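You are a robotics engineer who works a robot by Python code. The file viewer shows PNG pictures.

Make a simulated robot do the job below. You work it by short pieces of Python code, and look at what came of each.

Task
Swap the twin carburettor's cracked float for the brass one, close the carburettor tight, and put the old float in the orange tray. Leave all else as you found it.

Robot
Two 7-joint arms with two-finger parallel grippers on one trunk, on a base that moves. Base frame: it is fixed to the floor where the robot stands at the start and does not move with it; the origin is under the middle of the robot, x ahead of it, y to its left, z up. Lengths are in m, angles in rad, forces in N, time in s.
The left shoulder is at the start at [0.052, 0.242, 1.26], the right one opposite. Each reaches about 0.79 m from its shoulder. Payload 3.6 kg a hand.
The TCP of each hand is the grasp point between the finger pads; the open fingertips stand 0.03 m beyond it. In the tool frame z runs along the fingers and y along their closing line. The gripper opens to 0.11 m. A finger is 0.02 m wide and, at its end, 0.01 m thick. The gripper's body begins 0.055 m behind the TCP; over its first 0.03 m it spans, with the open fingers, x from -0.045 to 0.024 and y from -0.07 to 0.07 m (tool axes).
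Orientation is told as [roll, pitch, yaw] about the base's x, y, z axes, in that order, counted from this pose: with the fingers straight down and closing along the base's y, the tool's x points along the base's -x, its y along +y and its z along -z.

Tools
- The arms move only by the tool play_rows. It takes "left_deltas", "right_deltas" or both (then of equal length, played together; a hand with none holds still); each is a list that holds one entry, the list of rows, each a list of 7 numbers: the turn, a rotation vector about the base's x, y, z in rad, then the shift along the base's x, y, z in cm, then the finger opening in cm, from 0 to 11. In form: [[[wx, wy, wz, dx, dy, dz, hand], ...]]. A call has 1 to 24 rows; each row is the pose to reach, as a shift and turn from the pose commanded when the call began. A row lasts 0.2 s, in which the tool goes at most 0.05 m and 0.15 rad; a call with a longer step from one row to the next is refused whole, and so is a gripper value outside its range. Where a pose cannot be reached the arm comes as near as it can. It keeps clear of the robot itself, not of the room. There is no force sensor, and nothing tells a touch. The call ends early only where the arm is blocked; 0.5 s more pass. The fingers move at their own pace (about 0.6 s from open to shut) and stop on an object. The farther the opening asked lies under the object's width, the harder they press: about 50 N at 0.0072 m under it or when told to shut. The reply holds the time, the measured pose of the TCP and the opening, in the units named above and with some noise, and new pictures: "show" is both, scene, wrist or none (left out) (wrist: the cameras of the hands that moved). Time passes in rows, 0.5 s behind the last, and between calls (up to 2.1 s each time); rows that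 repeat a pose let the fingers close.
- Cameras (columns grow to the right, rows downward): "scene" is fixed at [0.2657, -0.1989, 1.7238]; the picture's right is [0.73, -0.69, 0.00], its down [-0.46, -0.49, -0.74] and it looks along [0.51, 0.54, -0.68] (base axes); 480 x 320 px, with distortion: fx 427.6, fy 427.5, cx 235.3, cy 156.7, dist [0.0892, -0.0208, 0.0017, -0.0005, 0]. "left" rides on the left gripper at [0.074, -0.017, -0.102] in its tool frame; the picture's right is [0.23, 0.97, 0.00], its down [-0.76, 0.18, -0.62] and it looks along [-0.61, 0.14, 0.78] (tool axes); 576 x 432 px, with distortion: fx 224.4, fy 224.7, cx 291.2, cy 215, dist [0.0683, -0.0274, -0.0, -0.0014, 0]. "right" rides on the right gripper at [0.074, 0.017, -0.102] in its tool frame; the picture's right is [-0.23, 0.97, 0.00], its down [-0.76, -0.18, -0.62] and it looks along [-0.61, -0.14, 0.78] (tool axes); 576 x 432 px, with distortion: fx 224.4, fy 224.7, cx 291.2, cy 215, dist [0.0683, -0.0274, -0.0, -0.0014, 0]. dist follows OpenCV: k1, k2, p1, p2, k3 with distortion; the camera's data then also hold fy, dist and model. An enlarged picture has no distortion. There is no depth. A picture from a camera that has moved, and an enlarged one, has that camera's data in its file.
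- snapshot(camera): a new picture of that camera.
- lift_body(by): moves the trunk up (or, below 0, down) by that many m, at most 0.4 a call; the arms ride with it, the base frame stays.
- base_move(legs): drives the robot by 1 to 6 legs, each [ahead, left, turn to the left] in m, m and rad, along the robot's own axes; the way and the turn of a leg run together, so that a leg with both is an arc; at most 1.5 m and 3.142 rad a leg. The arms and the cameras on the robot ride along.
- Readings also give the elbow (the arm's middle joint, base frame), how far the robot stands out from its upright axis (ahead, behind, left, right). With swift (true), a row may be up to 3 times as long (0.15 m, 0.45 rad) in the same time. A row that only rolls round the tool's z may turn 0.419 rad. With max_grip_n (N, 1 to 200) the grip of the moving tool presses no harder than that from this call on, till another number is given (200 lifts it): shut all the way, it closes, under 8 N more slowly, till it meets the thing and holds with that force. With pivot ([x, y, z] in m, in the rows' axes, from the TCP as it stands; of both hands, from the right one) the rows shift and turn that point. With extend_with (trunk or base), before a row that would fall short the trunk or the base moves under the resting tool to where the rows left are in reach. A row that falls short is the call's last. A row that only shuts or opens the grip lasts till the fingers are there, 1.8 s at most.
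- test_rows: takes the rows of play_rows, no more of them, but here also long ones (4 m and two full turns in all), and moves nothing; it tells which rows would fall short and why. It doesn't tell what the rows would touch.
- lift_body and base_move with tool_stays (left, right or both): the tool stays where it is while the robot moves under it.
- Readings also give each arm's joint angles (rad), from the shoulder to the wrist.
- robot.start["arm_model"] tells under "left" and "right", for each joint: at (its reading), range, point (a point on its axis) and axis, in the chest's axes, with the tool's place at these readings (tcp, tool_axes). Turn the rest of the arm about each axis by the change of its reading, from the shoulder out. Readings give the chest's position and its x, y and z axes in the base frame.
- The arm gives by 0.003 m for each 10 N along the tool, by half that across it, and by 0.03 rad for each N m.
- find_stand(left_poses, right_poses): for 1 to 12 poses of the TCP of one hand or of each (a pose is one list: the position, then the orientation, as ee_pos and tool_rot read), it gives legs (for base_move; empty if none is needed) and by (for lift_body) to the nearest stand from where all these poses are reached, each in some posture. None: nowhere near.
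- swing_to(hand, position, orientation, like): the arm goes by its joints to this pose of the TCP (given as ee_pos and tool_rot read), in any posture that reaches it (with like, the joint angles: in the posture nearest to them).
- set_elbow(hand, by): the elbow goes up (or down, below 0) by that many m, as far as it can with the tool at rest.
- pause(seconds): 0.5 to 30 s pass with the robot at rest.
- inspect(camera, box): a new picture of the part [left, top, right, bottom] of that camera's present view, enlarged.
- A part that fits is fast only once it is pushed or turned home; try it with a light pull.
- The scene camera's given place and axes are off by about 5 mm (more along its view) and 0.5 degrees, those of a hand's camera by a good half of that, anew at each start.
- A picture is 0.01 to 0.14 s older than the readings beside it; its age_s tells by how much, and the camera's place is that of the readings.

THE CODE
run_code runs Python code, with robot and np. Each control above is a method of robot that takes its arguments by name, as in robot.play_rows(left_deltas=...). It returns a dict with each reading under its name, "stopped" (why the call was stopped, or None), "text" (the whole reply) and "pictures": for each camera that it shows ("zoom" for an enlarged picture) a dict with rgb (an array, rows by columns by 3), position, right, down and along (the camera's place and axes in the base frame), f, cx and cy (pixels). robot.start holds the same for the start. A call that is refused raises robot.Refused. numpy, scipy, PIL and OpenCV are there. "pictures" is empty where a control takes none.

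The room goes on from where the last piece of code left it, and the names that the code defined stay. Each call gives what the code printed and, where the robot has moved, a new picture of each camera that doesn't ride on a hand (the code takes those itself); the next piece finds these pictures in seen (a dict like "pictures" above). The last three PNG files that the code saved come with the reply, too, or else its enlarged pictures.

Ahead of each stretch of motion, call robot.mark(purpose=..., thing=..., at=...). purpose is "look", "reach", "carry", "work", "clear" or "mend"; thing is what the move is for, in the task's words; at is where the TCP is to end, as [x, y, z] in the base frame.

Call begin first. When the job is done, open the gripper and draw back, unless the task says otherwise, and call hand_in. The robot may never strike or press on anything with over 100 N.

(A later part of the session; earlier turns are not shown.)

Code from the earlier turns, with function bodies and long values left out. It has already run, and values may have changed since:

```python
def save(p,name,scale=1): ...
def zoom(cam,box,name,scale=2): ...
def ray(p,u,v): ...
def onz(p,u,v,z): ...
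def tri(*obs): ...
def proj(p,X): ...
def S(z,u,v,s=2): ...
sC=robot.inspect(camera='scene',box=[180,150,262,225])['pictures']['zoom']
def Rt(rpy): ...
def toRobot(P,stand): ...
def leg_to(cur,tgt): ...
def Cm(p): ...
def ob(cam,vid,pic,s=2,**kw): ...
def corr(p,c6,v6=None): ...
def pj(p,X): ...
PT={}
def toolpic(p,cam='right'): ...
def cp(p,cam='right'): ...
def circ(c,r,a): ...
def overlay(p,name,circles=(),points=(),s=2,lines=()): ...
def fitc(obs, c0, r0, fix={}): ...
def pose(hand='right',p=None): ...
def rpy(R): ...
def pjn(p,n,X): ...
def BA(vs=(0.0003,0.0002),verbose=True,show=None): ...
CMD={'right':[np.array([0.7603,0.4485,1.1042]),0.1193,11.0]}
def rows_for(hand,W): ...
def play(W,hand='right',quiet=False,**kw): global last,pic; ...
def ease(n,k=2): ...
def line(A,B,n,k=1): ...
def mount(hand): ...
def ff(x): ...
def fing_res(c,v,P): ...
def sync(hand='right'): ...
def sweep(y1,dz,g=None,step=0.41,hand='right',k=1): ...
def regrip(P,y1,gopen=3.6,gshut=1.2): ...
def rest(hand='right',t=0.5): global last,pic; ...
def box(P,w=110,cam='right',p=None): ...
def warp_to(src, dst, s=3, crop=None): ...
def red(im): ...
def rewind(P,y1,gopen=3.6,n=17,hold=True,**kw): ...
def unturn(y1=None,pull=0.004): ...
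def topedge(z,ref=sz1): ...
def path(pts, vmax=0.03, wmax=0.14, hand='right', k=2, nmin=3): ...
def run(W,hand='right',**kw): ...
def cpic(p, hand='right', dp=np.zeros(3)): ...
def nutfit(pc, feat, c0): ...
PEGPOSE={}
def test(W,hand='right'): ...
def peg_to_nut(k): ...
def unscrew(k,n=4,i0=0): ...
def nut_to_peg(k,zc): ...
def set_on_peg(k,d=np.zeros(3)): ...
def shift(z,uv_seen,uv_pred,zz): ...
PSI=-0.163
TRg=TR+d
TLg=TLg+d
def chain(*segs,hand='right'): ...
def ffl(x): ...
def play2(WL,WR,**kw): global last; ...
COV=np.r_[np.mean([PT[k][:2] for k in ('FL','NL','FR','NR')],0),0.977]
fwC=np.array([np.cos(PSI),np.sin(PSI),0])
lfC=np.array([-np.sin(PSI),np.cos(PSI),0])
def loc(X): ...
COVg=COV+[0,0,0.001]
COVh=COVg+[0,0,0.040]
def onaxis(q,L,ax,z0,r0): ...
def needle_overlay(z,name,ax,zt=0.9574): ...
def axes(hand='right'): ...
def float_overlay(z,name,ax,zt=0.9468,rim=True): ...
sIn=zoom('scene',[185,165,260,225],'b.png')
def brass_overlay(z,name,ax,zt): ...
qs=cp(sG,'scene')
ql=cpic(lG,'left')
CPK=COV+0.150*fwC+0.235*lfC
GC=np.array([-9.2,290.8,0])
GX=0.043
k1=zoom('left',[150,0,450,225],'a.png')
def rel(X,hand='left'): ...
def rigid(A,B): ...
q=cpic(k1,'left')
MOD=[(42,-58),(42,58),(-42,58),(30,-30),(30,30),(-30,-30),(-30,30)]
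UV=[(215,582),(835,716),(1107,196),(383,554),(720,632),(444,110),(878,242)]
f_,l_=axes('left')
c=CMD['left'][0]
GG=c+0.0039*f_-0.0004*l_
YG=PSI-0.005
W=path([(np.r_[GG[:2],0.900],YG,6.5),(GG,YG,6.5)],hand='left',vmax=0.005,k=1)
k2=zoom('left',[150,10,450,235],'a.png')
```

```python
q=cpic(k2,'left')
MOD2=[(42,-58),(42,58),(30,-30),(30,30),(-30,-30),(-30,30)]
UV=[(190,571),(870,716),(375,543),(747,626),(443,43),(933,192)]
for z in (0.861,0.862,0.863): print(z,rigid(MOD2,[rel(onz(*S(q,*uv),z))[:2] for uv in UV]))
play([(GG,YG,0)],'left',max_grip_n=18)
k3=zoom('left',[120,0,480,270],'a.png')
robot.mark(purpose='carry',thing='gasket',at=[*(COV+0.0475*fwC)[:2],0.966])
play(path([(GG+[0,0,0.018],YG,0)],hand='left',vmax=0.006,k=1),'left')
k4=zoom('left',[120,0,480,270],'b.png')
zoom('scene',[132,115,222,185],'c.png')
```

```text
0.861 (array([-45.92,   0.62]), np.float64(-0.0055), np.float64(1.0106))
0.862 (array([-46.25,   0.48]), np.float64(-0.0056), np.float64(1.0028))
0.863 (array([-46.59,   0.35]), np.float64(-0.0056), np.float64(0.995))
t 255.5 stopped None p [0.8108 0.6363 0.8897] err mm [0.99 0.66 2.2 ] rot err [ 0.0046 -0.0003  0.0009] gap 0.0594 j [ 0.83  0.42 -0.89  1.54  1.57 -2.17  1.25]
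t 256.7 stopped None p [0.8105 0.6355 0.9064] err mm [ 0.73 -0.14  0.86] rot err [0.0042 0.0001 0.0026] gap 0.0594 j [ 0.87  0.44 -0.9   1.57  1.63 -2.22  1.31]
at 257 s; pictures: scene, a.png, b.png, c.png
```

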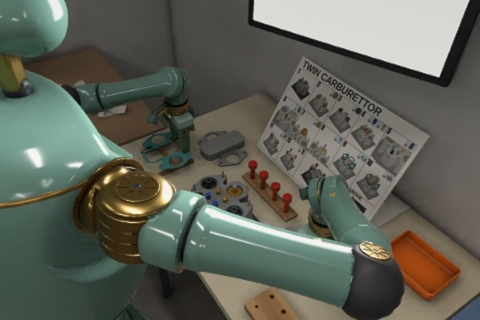

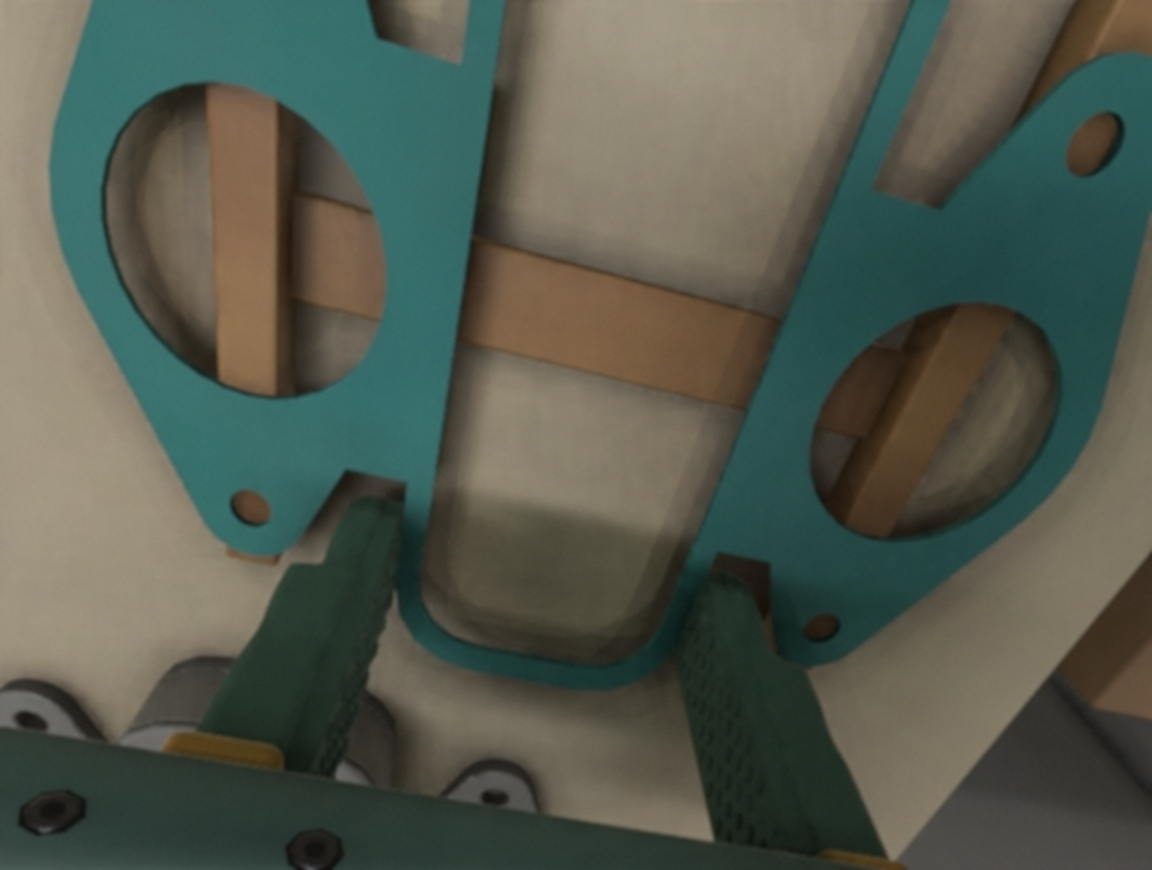

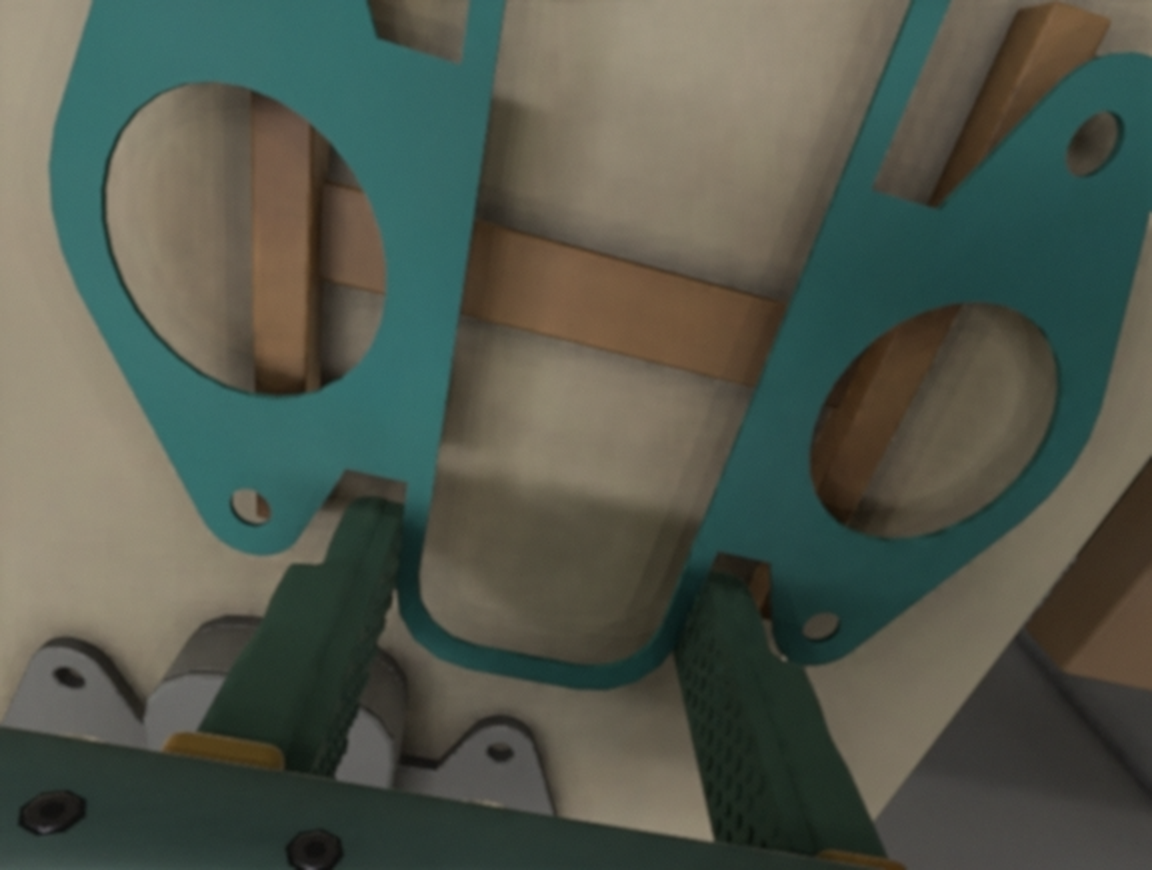

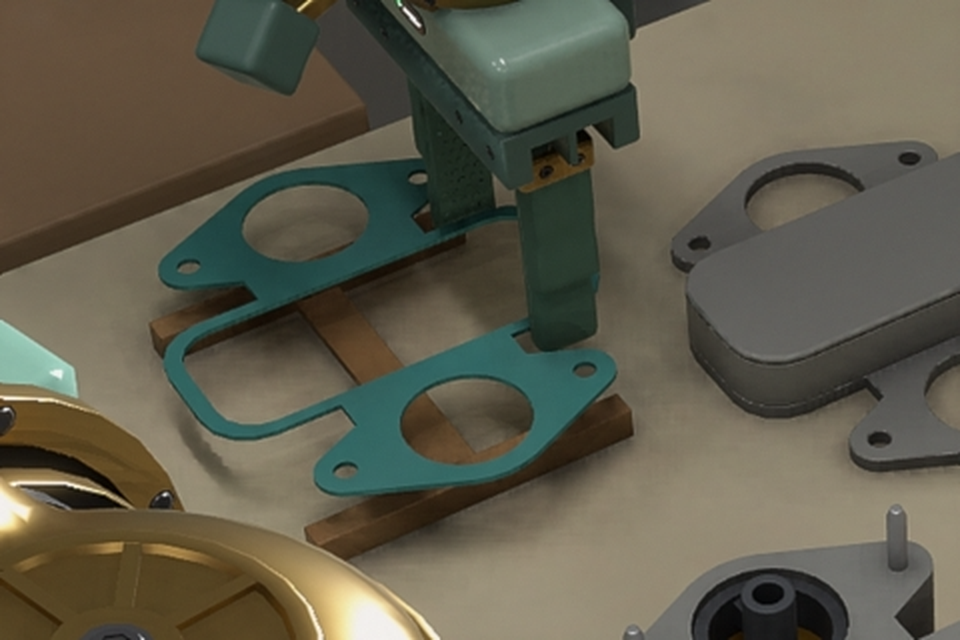

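```python
q=cpic(k4,'left'); c=CMD['left'][0]
UV=[(251,507),(821,627),(1094,143),(405,483),(718,553),(462,62),(875,188)]
for dz in (-0.0245,-0.0255,-0.0265): print(dz,rigid(MOD,[rel(onz(*S(q,*uv),c[2]+dz))[:2] for uv in UV]),rigid(MOD[:3],[rel(onz(*S(q,*uv),c[2]+dz))[:2] for uv in UV[:3]]))
gi,gth,_=rigid(MOD,[rel(onz(*S(q,*uv),c[2]-0.0255))[:2] for uv in UV])
GH=COV-gi[0]/1000*fwC-gi[1]/1000*lfC; GH[2]=0.990; YG2=PSI-gth
W=path([(c+[-0.002,-0.01,0.05],YG,0),(np.r_[(c-0.09*lfC)[:2],1.0],YG,0),(GH+0.06*lfC+[0,0,0.018],YG2,0),(GH+[0,0.002,0.013],YG2,0),(GH,YG2,0)],hand='left',vmax=0.028,k=2)
print(len(W),test(W+[(GH-[0,0,0.025],YG2,0)],'left')); run(W+[W[-1]],'left'); rest('left')
k5=zoom('left',[120,0,480,270],'a.png')
k5s=zoom('scene',[180,150,262,215],'b.png')
```

```text
-0.0245 (array([-46.7,  -0.1]), np.float64(-0.0035), np.float64(0.9917)) (array([-46.93,  -0.42]), np.float64(-0.002), np.float64(0.988))
-0.0255 (array([-46.43,   0.1 ]), np.float64(-0.0035), np.float64(0.9995)) (array([-46.59,  -0.13]), np.float64(-0.002), np.float64(0.9957))
-0.0265 (array([-46.15,   0.3 ]), np.float64(-0.0035), np.float64(1.0072)) (array([-46.26,   0.15]), np.float64(-0.002), np.float64(1.0034))
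14 every row is in reach
t 260.1 stopped None p [0.7729 0.3478 0.9908] err mm [1.65 0.26 0.83] rot err [ 0.0047 -0.0007 -0.0059] gap 0.0594 j [ 1.18 -0.21 -1.22  1.3   1.82 -2.32  1.9 ]
t 260.6 p [0.7729 0.3479 0.9908] err mm [1.65 0.31 0.83] rot err [ 0.0044 -0.0008 -0.0061] gap 0.0594
at 261 s; pictures: scene, a.png, b.png
```

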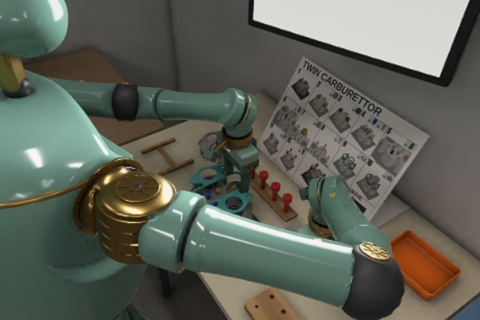

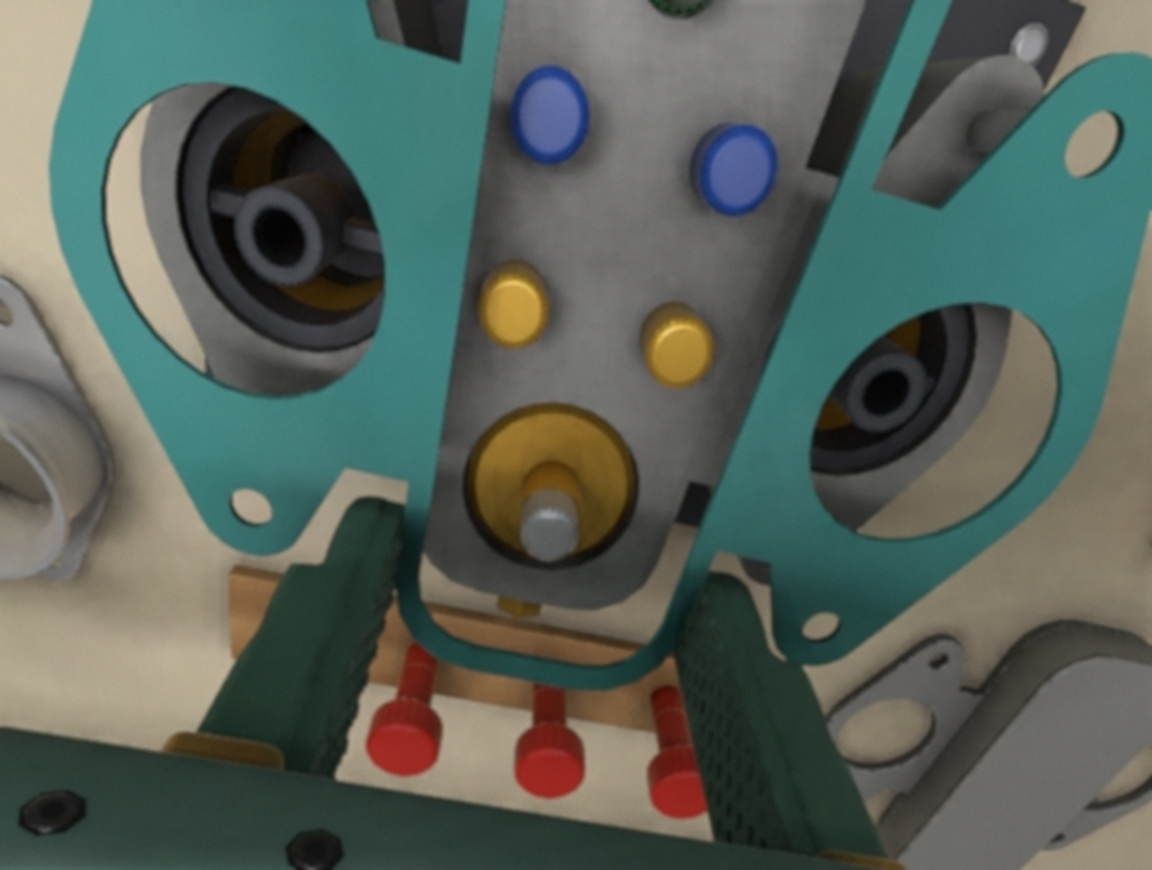

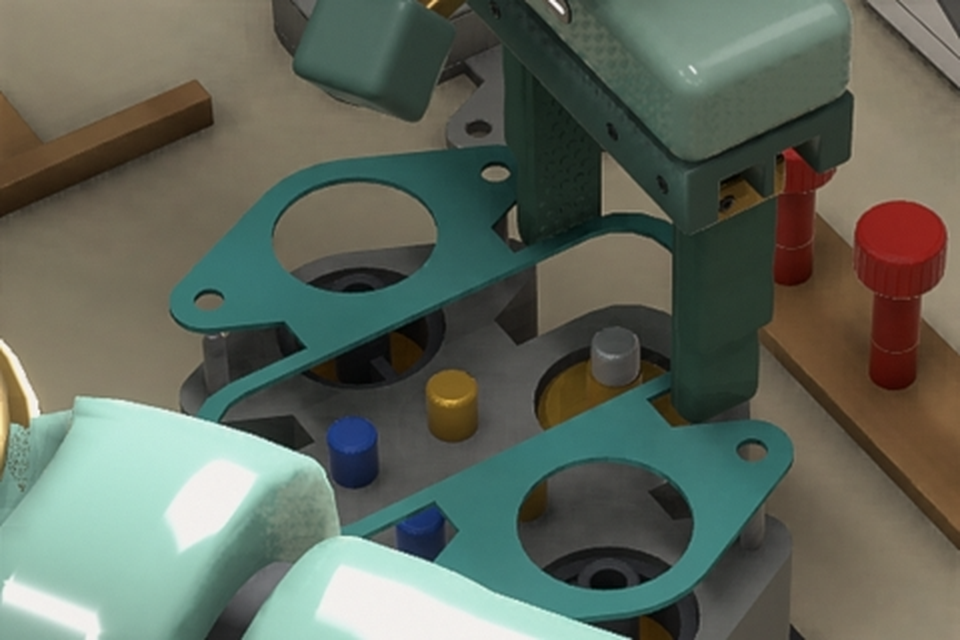

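```python
q=cpic(k5,'left'); c=CMD['left'][0]
for dz in (0,-0.001,-0.002):
    rim=fitc([(q,[(463,484),(638,488),(552,403),(490,425),(615,430),(600,555),(495,548)])],[0.765,0.349,0.935],0.0203,fix={2:0.935+dz})[0]
    B=[rel(onz(*S(q,279,236),0.9445+dz))[:2],rel(onz(*S(q,886,390),0.9445+dz))[:2],rel(rim[:3])[:2],rel(onz(*S(q,807,168),0.935+dz))[:2],rel(onz(*S(q,690,483),0.935+dz))[:2]]
    print(dz,rigid([(0,-58),(0,58),(40,0),(-30,30),(30,30)],B),rigid([(0,-58),(0,58)],B[:2]),B,rim[3])
print('gasket in hand',rigid(MOD,[rel(onz(*S(q,*uv),c[2]-0.0255))[:2] for uv in [(251,507),(821,626),(1093,143),(407,482),(717,552),(461,62),(874,188)]]))
qi=cp(sIn,'scene'); qs=cp(k5s,'scene')
print('studs (scene)',[loc(onz(*S(qi,*uv),0.9557)) for uv in ((176,200),(483,60),(761,361))])
for z in (0.9635,0.9645,0.9655): print('holes (scene)',[loc(onz(*S(qs,*uv),z)) for uv in ((209,299),(496,172),(752,449))])
```

```text
0 (array([-47.11,  -1.26]), np.float64(0.0022), np.float64(0.9901)) (array([-47.02,  -1.17]), np.float64(0.0056), np.float64(0.9924)) [array([-46.7 , -58.73]), array([-47.34,  56.39]), array([-7.96, -1.17]), array([-76.55,  28.63]), array([-17.13,  28.68])] 0.019664897402593244
-0.001 (array([-46.87,  -1.08]), np.float64(0.0021), np.float64(0.9966)) (array([-46.82,  -1.06]), np.float64(0.0054), np.float64(0.9991)) [array([-46.51, -59.01]), array([-47.14,  56.88]), array([-7.53, -1.07]), array([-76.55,  28.92]), array([-16.75,  28.96])] 0.019789045888344767
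-0.002 (array([-46.63,  -0.9 ]), np.float64(0.0022), np.float64(1.0031)) (array([-46.63,  -0.96]), np.float64(0.0055), np.float64(1.0057)) [array([-46.31, -59.29]), array([-46.95,  57.37]), array([-7.1 , -0.97]), array([-76.56,  29.21]), array([-16.38,  29.25])] 0.019913194374093213
gasket in hand (array([-46.5 ,   0.03]), np.float64(-0.0027), np.float64(0.9971))
studs (scene) [array([-41.1,  59.1, 955.7]), array([ 42.8,  58.7, 955.7]), array([ 42.6, -57.2, 955.7])]
holes (scene) [array([-39.7,  63. , 963.5]), array([ 44.6,  61.7, 963.5]), array([ 44. , -54.3, 963.5])]
holes (scene) [array([-40.2,  62.1, 964.5]), array([ 44. ,  60.8, 964.5]), array([ 43.5, -55. , 964.5])]
holes (scene) [array([-40.6,  61.2, 965.5]), array([ 43.5,  59.9, 965.5]), array([ 43. , -55.8, 965.5])]
at 261 s; pictures: none, as the robot has not moved
```

```python
f_,l_=axes('left')
GP=c-0.0004*f_-0.0010*l_; GP[2]=0.9655; YG3=YG2+0.007
W=path([(np.r_[GP[:2],0.987],YG3,0),(GP,YG3,0)],hand='left',vmax=0.0045,k=1)
play(W+[W[-1]],'left')
k6=zoom('left',[120,0,480,270],'a.png')
k6s=zoom('scene',[180,150,262,215],'b.png')
```

```text
t 262.0 stopped None p [0.7727 0.3474 0.9664] err mm [1.93 0.71 0.93] rot err [ 0.0054  0.0008 -0.0059] gap 0.0594 j [ 1.13 -0.22 -1.23  1.26  1.73 -2.26  1.84]
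at 262 s; pictures: scene, a.png, b.png
```

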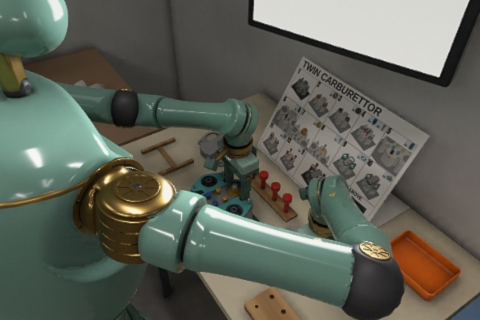

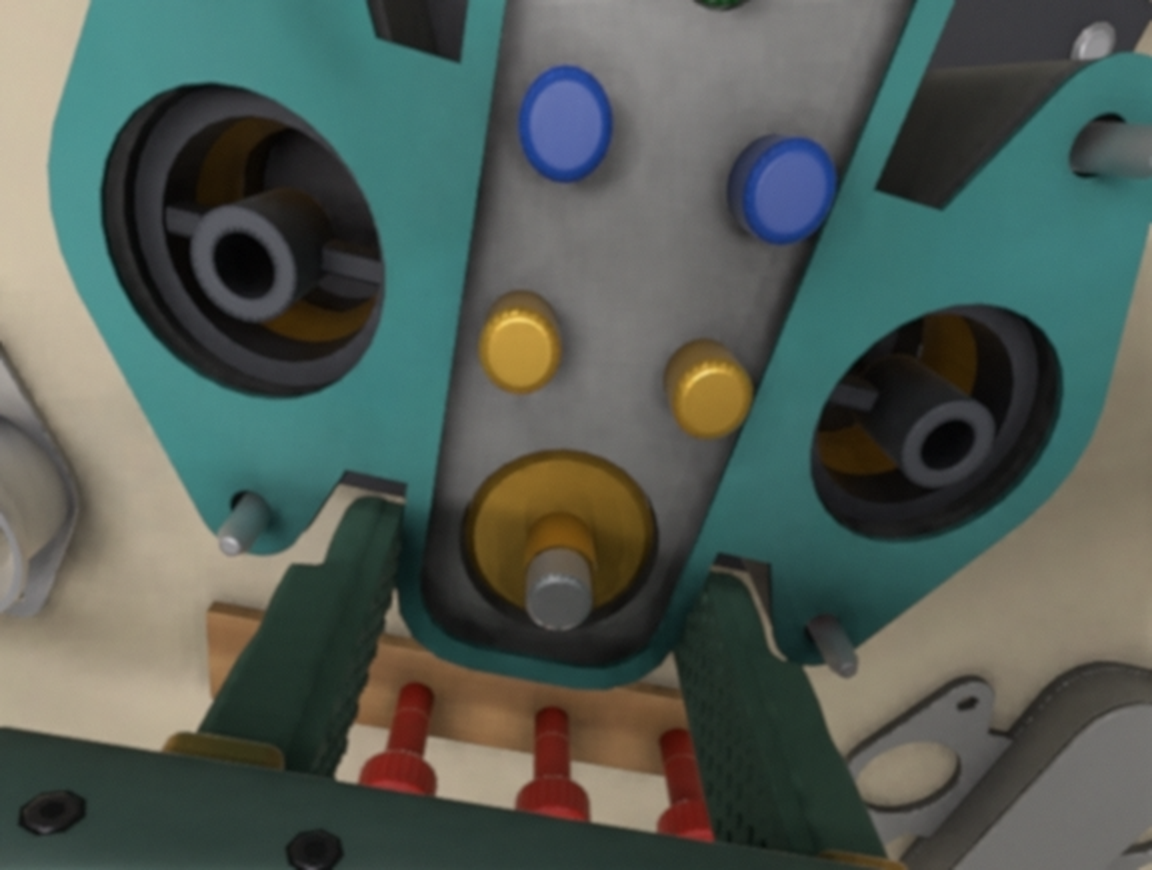

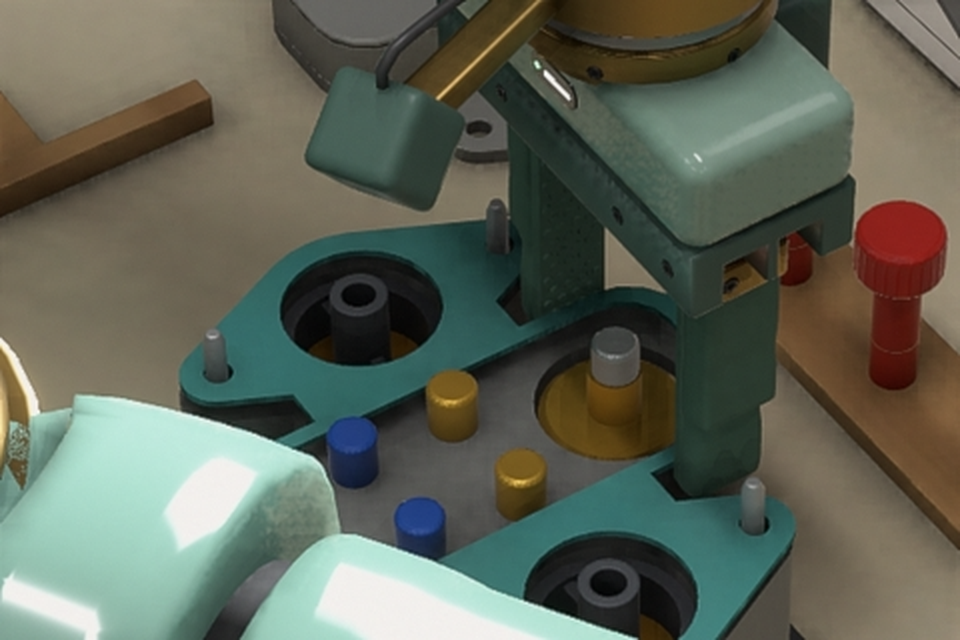

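```python
GP2=GP-[0,0,0.0015]
play([(GP2,YG3,0),(GP2,YG3,0),(GP2,YG3,6.5)],'left')
k7s=zoom('scene',[180,150,262,215],'a.png')
robot.mark(purpose='reach',thing='carburettor cover',at=CPK.tolist())
W=path([(GP2+[0,0,0.02],YG3,6.5),(GP2+[0.004,0.006,0.038],YG3,6.6),(GP2+[0.05,0.085,0.036],PSI,7.0),(CPK+[-0.006,-0.01,0.045],PSI,7.0),(CPK+[0,0,0.022],PSI,7.0),(CPK,PSI,7.0)],hand='left',vmax=0.028,k=1)
print(len(W),test(W,'left')); run(W+[W[-1]],'left')
c7=zoom('left',[160,10,440,235],'b.png')
k8s=zoom('scene',[180,160,262,225],'c.png')
```

```text
t 263.5 stopped None p [0.7704 0.3464 0.9657] err mm [-0.31 -0.27  1.73] rot err [0.0043 0.0006 0.0011] gap 0.0654 j [ 1.13 -0.22 -1.24  1.26  1.73 -2.26  1.85]
13 every row is in reach
t 266.6 stopped None p [0.9112 0.5629 0.8967] err mm [-0.45  0.11  4.2 ] rot err [ 0.0019 -0.0008  0.0017] gap 0.0702 j [ 1.12  0.04 -0.97  0.83  1.41 -1.91  0.96]
at 267 s; pictures: scene, a.png, b.png, c.png
```

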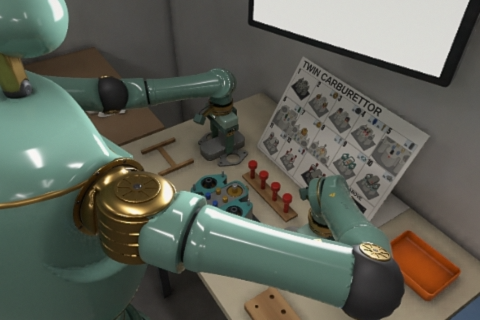

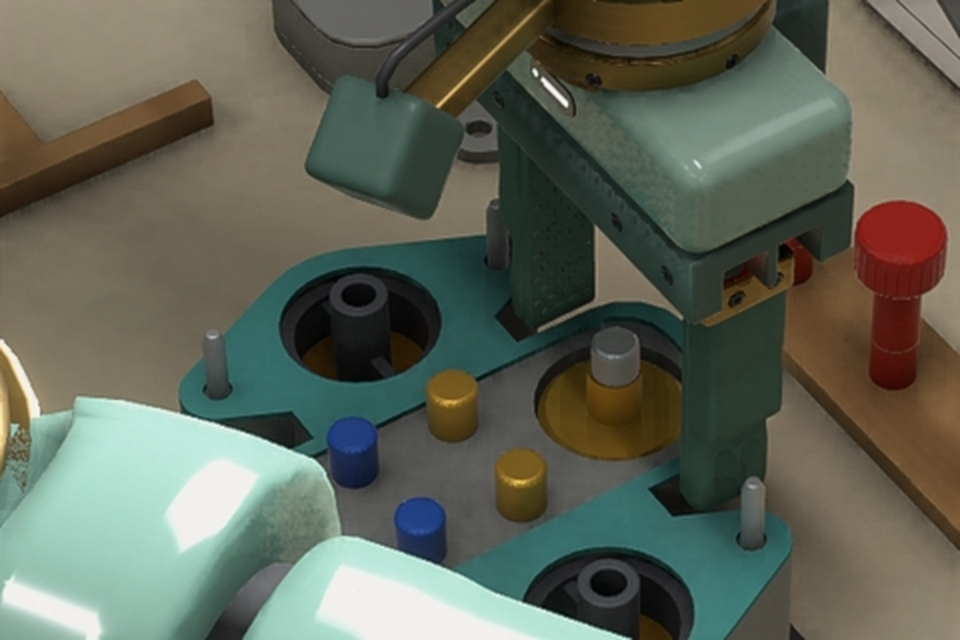

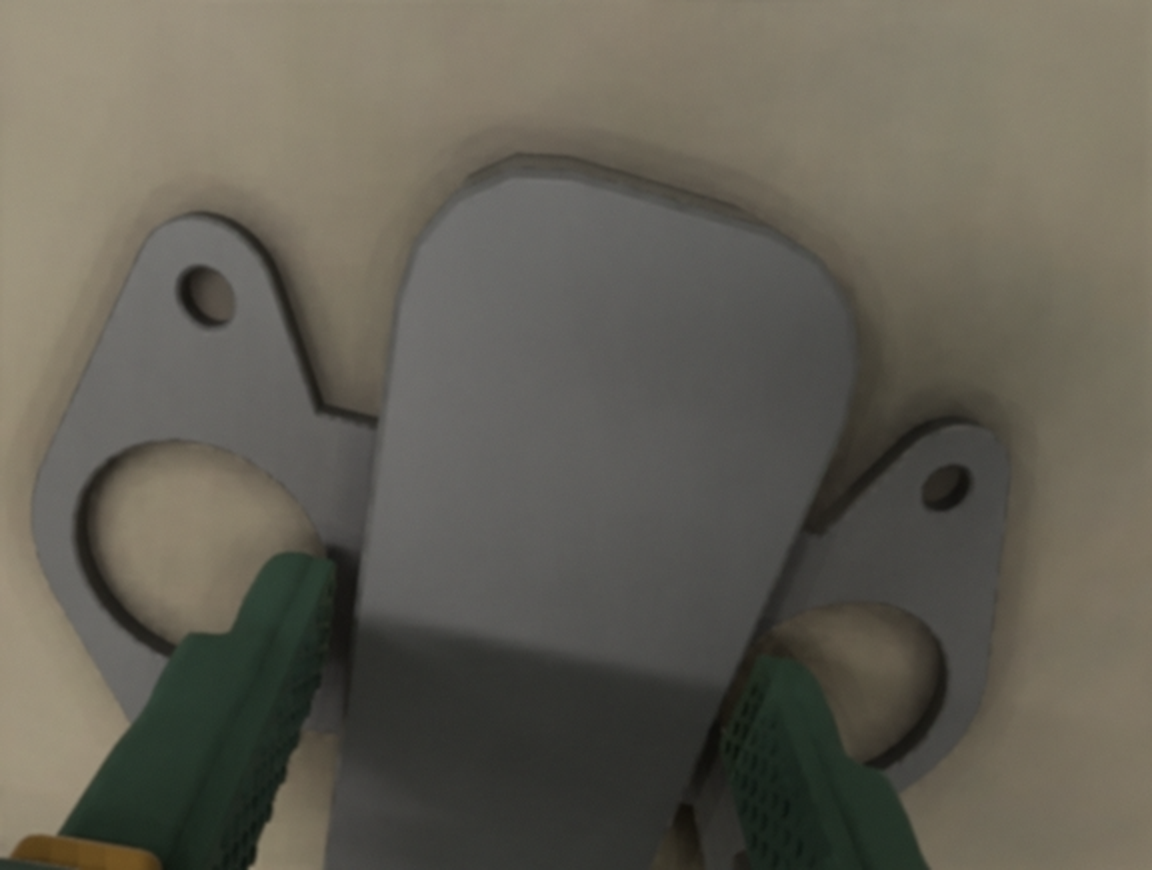

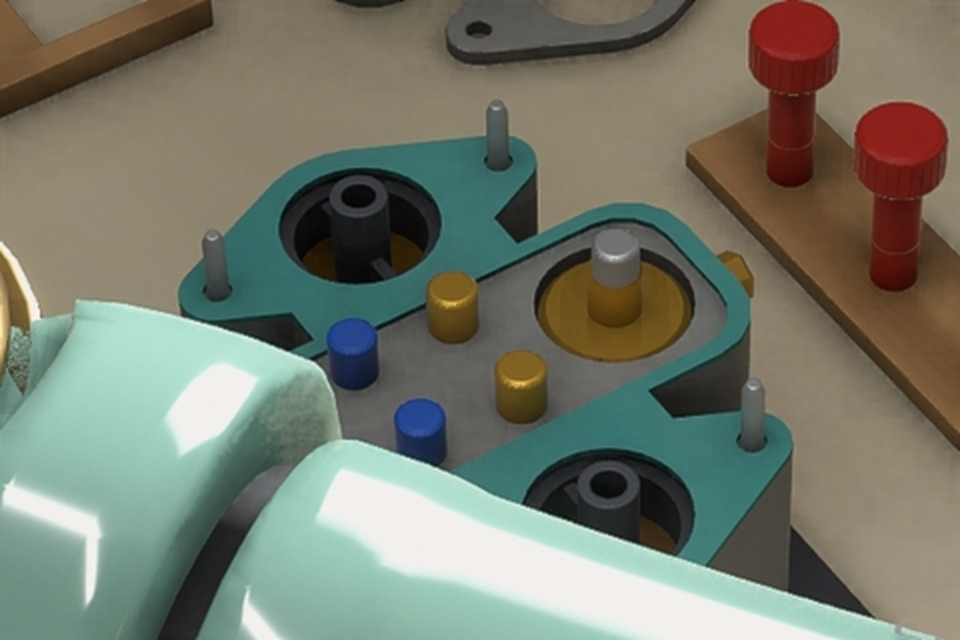

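```python
f_,l_=axes('left')
CG=CPK+[0,0,-0.0015]-0.0005*l_+0.0008*f_
play([(CG,PSI,6.6),(CG,PSI,6.6),(CG,PSI,0)],'left',max_grip_n=35)
c8=zoom('left',[160,10,440,235],'a.png')
robot.mark(purpose='carry',thing='carburettor cover',at=COVg.tolist())
COVh2=COVg+[0,0,0.032]
W=path([(CG+[0,0,0.02],PSI,0),(np.r_[CG[:2],0.985]-0.02*fwC-0.03*lfC,PSI,0),(COVh+0.10*lfC+0.055*fwC+[0,0,0.004],PSI,0),(COVh+0.012*lfC+0.006*fwC+[0,0,0.002],PSI,0),(COVh2,PSI,0)],hand='left',vmax=0.03,k=2)
print(len(W),test(W,'left')); run(W+[W[-1]],'left'); rest('left')
c9=zoom('left',[160,10,440,235],'b.png')
c9s=zoom('scene',[180,150,262,215],'c.png')
```

```text
t 268.0 stopped None p [0.9117 0.5622 0.8935] err mm [-0.62  0.01  2.48] rot err [0.0029 0.0009 0.0011] gap 0.0598 j [ 1.12  0.03 -0.97  0.82  1.41 -1.9   0.95]
13 every row is in reach
t 271.0 stopped None p [0.7252 0.3533 1.0103] err mm [-0.26 -1.91  0.29] rot err [0.0054 0.0013 0.0011] gap 0.0598 j [ 1.23 -0.13 -1.31  1.54  1.99 -2.36  2.14]
t 271.5 p [0.7254 0.3537 1.0103] err mm [-0.14 -1.49  0.33] rot err [0.0044 0.0019 0.0012] gap 0.0598
at 272 s; pictures: scene, a.png, b.png, c.png
```

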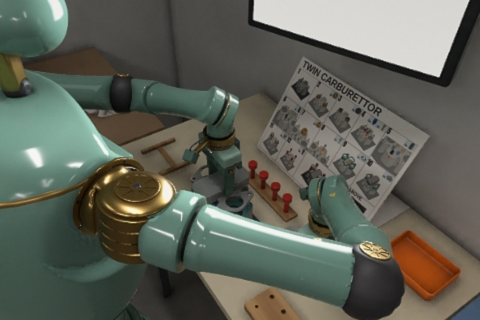

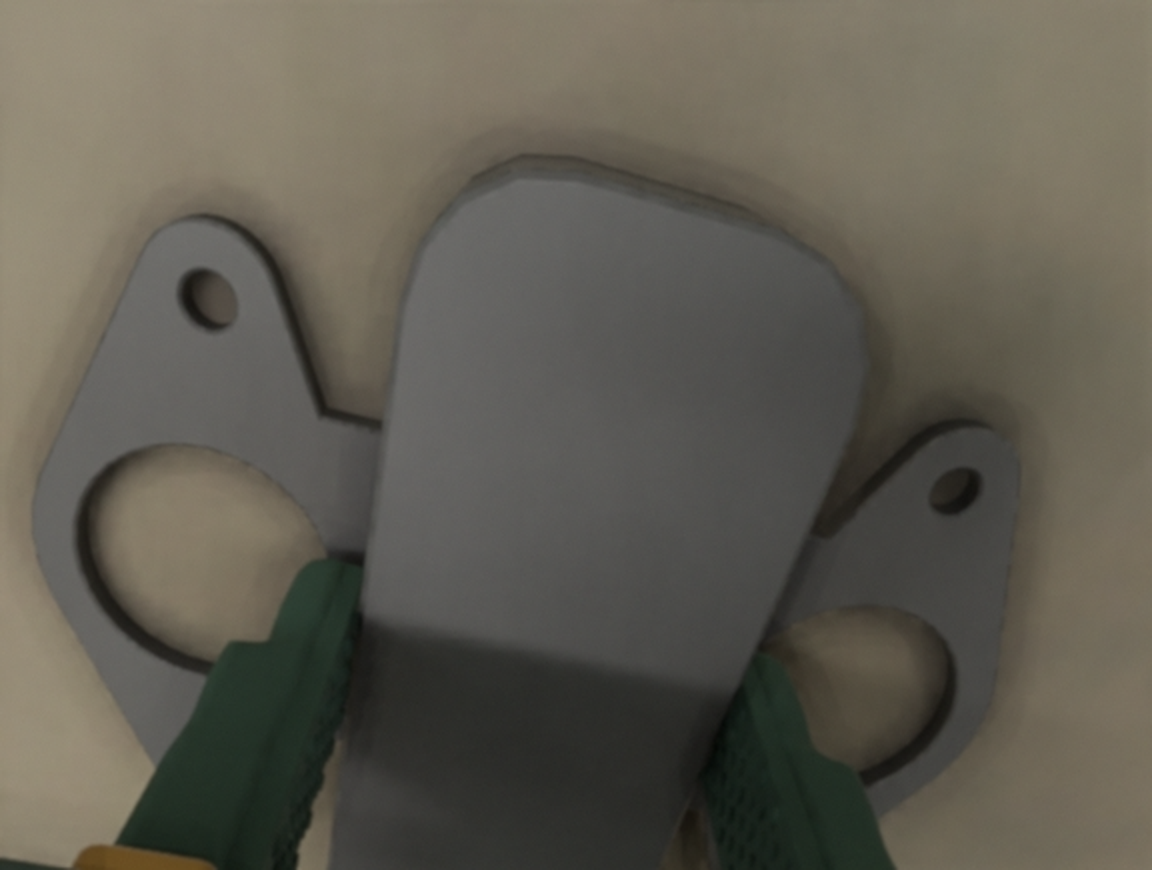

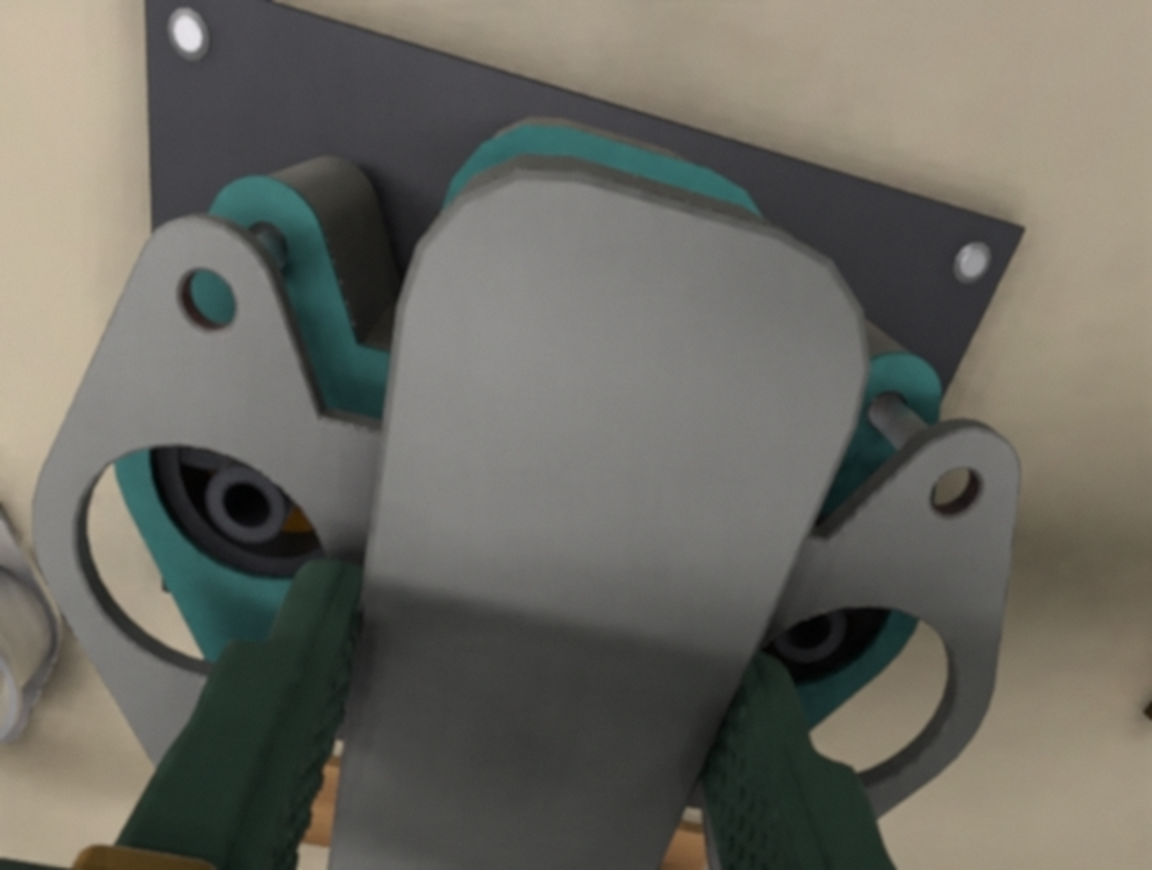

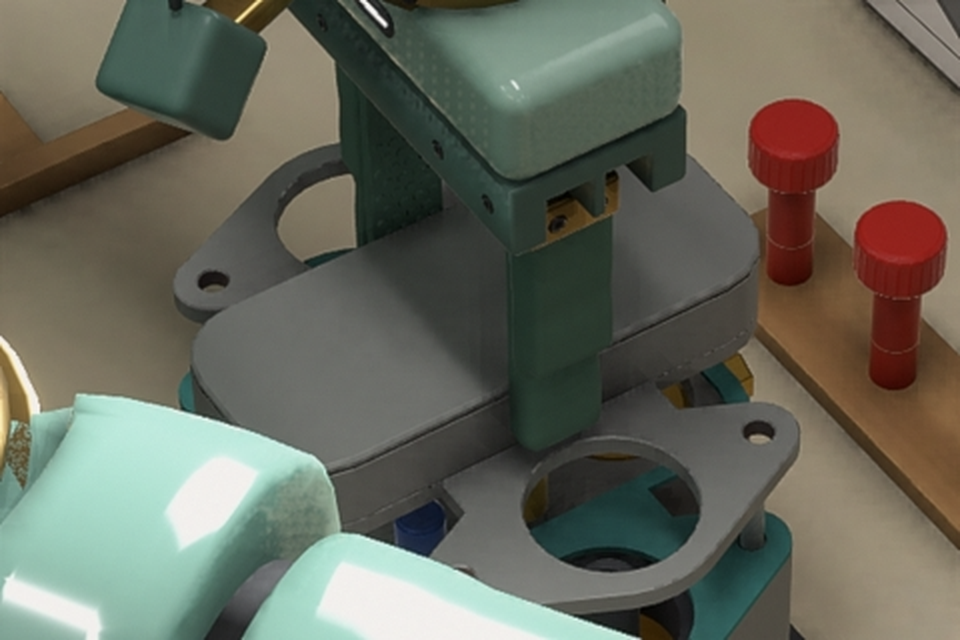

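```python
q=cpic(c9,'left'); c=CMD['left'][0]
for dz in (-0.0365,-0.0375,-0.0385):
    print('cover',dz,rigid([(-42.1,-58.1),(-42.1,58.1)],[rel(onz(*S(q,*uv),c[2]+dz))[:2] for uv in ((208,298),(956,490))]))
for dz in (0,-0.001):
    B=[rel(onz(*S(q,188,33),0.858+dz))[:2],rel(onz(*S(q,972,262),0.858+dz))[:2],rel(onz(*S(q,246,504),0.9445+dz))[:2],rel(onz(*S(q,812,633),0.9445+dz))[:2]]
    print('body',dz,rigid([(-65.3,-95.1),(-65.1,95.2),(0,-58.1),(0,58.1)],B),rigid([(0,-58.1),(0,58.1)],B[2:]),B)
qs=cp(c9s,'scene')
for z in (0.9725,0.9735,0.9745): print('holes (scene)',[loc(onz(*S(qs,*uv),z)) for uv in ((213,280),(759,432))])
```

```text
cover -0.0365 (array([ 0.71, -0.31]), np.float64(-0.005), np.float64(0.985))
cover -0.0375 (array([ 0.96, -0.19]), np.float64(-0.0049), np.float64(0.9921))
cover -0.0385 (array([ 1.21, -0.07]), np.float64(-0.0049), np.float64(0.9992))
body 0 (array([ 0.3 , -0.39]), np.float64(0.0002), np.float64(0.9951)) (array([0.3 , 0.02]), np.float64(-0.0066), np.float64(1.0066)) [array([-65.02, -94.92]), array([-64.77,  93.41]), array([ -0.09, -58.46]), array([ 0.68, 58.51])]
body -0.001 (array([ 0.55, -0.3 ]), np.float64(0.0002), np.float64(0.9998)) (array([0.75, 0.13]), np.float64(-0.0066), np.float64(1.0126)) [array([-64.98, -95.22]), array([-64.73,  93.84]), array([  0.36, -58.7 ]), array([ 1.14, 58.96])]
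holes (scene) [array([-39.5,  60.1, 972.5]), array([ 43.7, -57.4, 972.5])]
holes (scene) [array([-39.9,  59.2, 973.5]), array([ 43.2, -58.1, 973.5])]
holes (scene) [array([-40.4,  58.3, 974.5]), array([ 42.6, -58.9, 974.5])]
at 272 s; pictures: none, as the robot has not moved
```

```python
f_,l_=axes('left')
CP=c-0.0007*f_+0.0002*l_; YC=PSI+0.003
p,e=play(path([(np.r_[CP[:2],1.005],YC,0),(np.r_[CP[:2],0.991],YC,0)],hand='left',vmax=0.005,k=1),'left')
if p[2]-0.991<0.0045:
    CP[2]=0.9765
    W=path([(CP,YC,0)],hand='left',vmax=0.004,k=1); play(W+[W[-1]],'left')
c10=zoom('left',[160,10,440,235],'a.png')
c10s=zoom('scene',[180,150,262,225],'b.png')
```

```text
t 272.8 stopped None p [0.7244 0.3549 0.992 ] err mm [-0.38 -0.59  1.04] rot err [ 0.0029 -0.0012 -0.0028] gap 0.0598 j [ 1.18 -0.13 -1.32  1.53  1.92 -2.33  2.11]
t 273.9 stopped None p [0.7242 0.3554 0.9782] err mm [-0.61 -0.17  1.75] rot err [ 0.0021 -0.0002 -0.0005] gap 0.0598 j [ 1.15 -0.13 -1.32  1.52  1.87 -2.31  2.07]
at 274 s; pictures: scene, a.png, b.png
```

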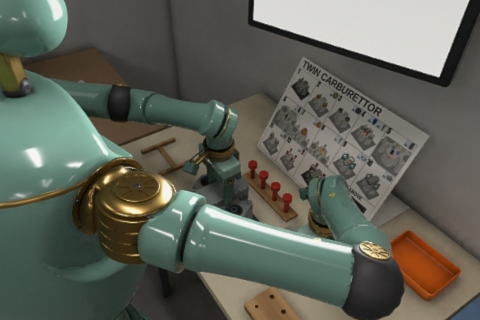

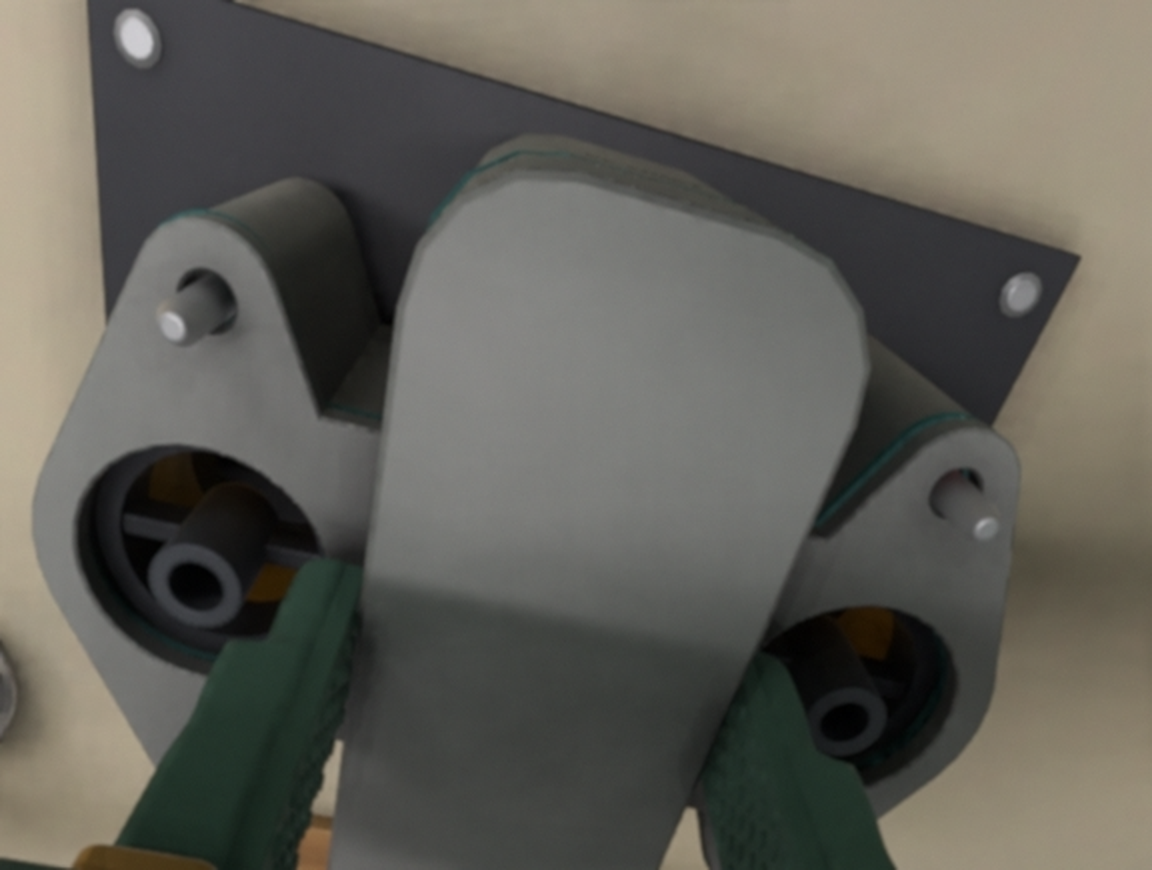

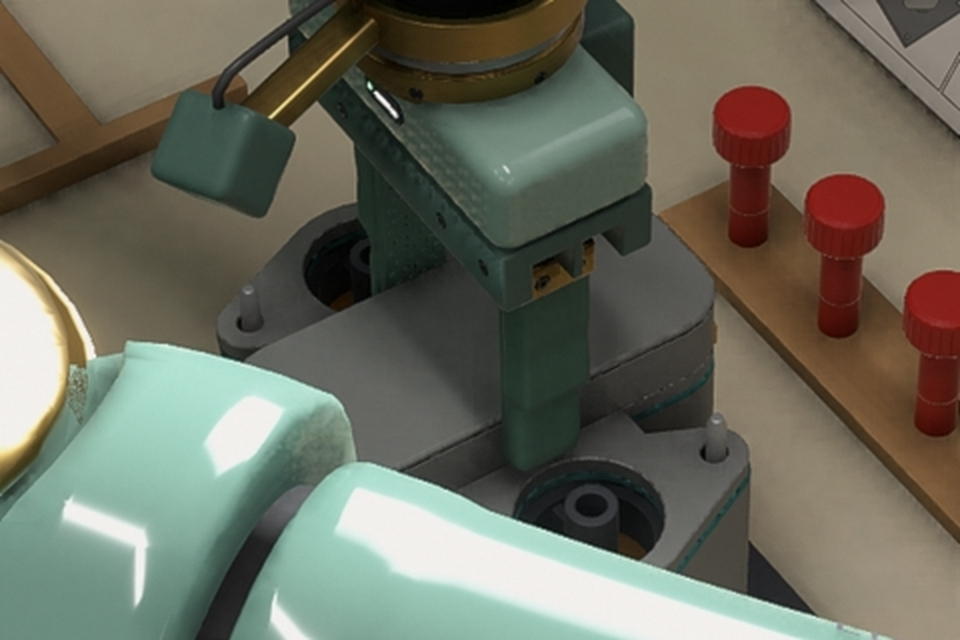

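```python
print(CMD)
cnow=zoom('scene',[180,150,262,225],'a.png')
save(sC,'b.png',2)
sn=robot.snapshot(camera='scene')['pictures']['scene']; save(sn,'c.png',2)
print(PT, PEGPOSE, TRg, TLg)
```

```text
{'right': [array([0.785 , 0.1   , 0.9075]), -1.7337963267948966, 7.2], 'left': [array([0.7248, 0.3555, 0.9765]), -0.16, 0.0]}
{'FL': array([0.7765, 0.4057, 1.0024]), 'FR': array([0.7575, 0.2912, 1.0023]), 'NL': array([0.6934, 0.4194, 1.0022]), 'NR': array([0.6745, 0.3047, 1.0022]), 'bfl': array([0.9099, 0.4261, 0.857 ]), 'bfr': array([0.8769, 0.2288, 0.8571]), 'bnr': array([0.8381, 0.2355, 0.857 ]), 'brass': array([ 0.7537, -0.0296,  0.8886]), 'cnl': array([0.669, 0.471, 0.856]), 'cnr': array([0.6348, 0.264 , 0.856 ]), 'hA': array([ 0.6153, -0.002 ,  0.8668]), 'hB': array([0.6019, 0.0407, 0.8668]), 'hC': array([0.6413, 0.0342, 0.8668]), 'hD': array([0.6087, 0.0802, 0.8667]), 'hE': array([0.6479, 0.0736, 0.8667]), 'hF': array([0.6151, 0.1199, 0.8667]), 'hG': array([0.6544, 0.1131, 0.8667]), 'p1': array([0.8858, 0.4047, 0.8707]), 'p2': array([0.8779, 0.3555, 0.8707]), 'p3': array([0.8696, 0.306 , 0.8707]), 'p4': array([0.8613, 0.2567, 0.8707]), 'sfr': array([0.7742, 0.2508, 0.8577]), 'snl': array([0.6769, 0.4598, 0.8577]), 'snr': array([0.6455, 0.272 , 0.8577]), 'sfl': array([0.8057, 0.4383, 0.8577])} {'FL': array([0.8857, 0.4054, 0.93  ]), 'NL': array([0.8778, 0.3562, 0.93  ]), 'FR': array([0.8698, 0.3057, 0.93  ]), 'NR': array([0.8619, 0.2569, 0.931 ])} [0.7149 0.2996 0.998 ] [0.736  0.4117 0.998 ]
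at 274 s; pictures: a.png, b.png, c.png
```

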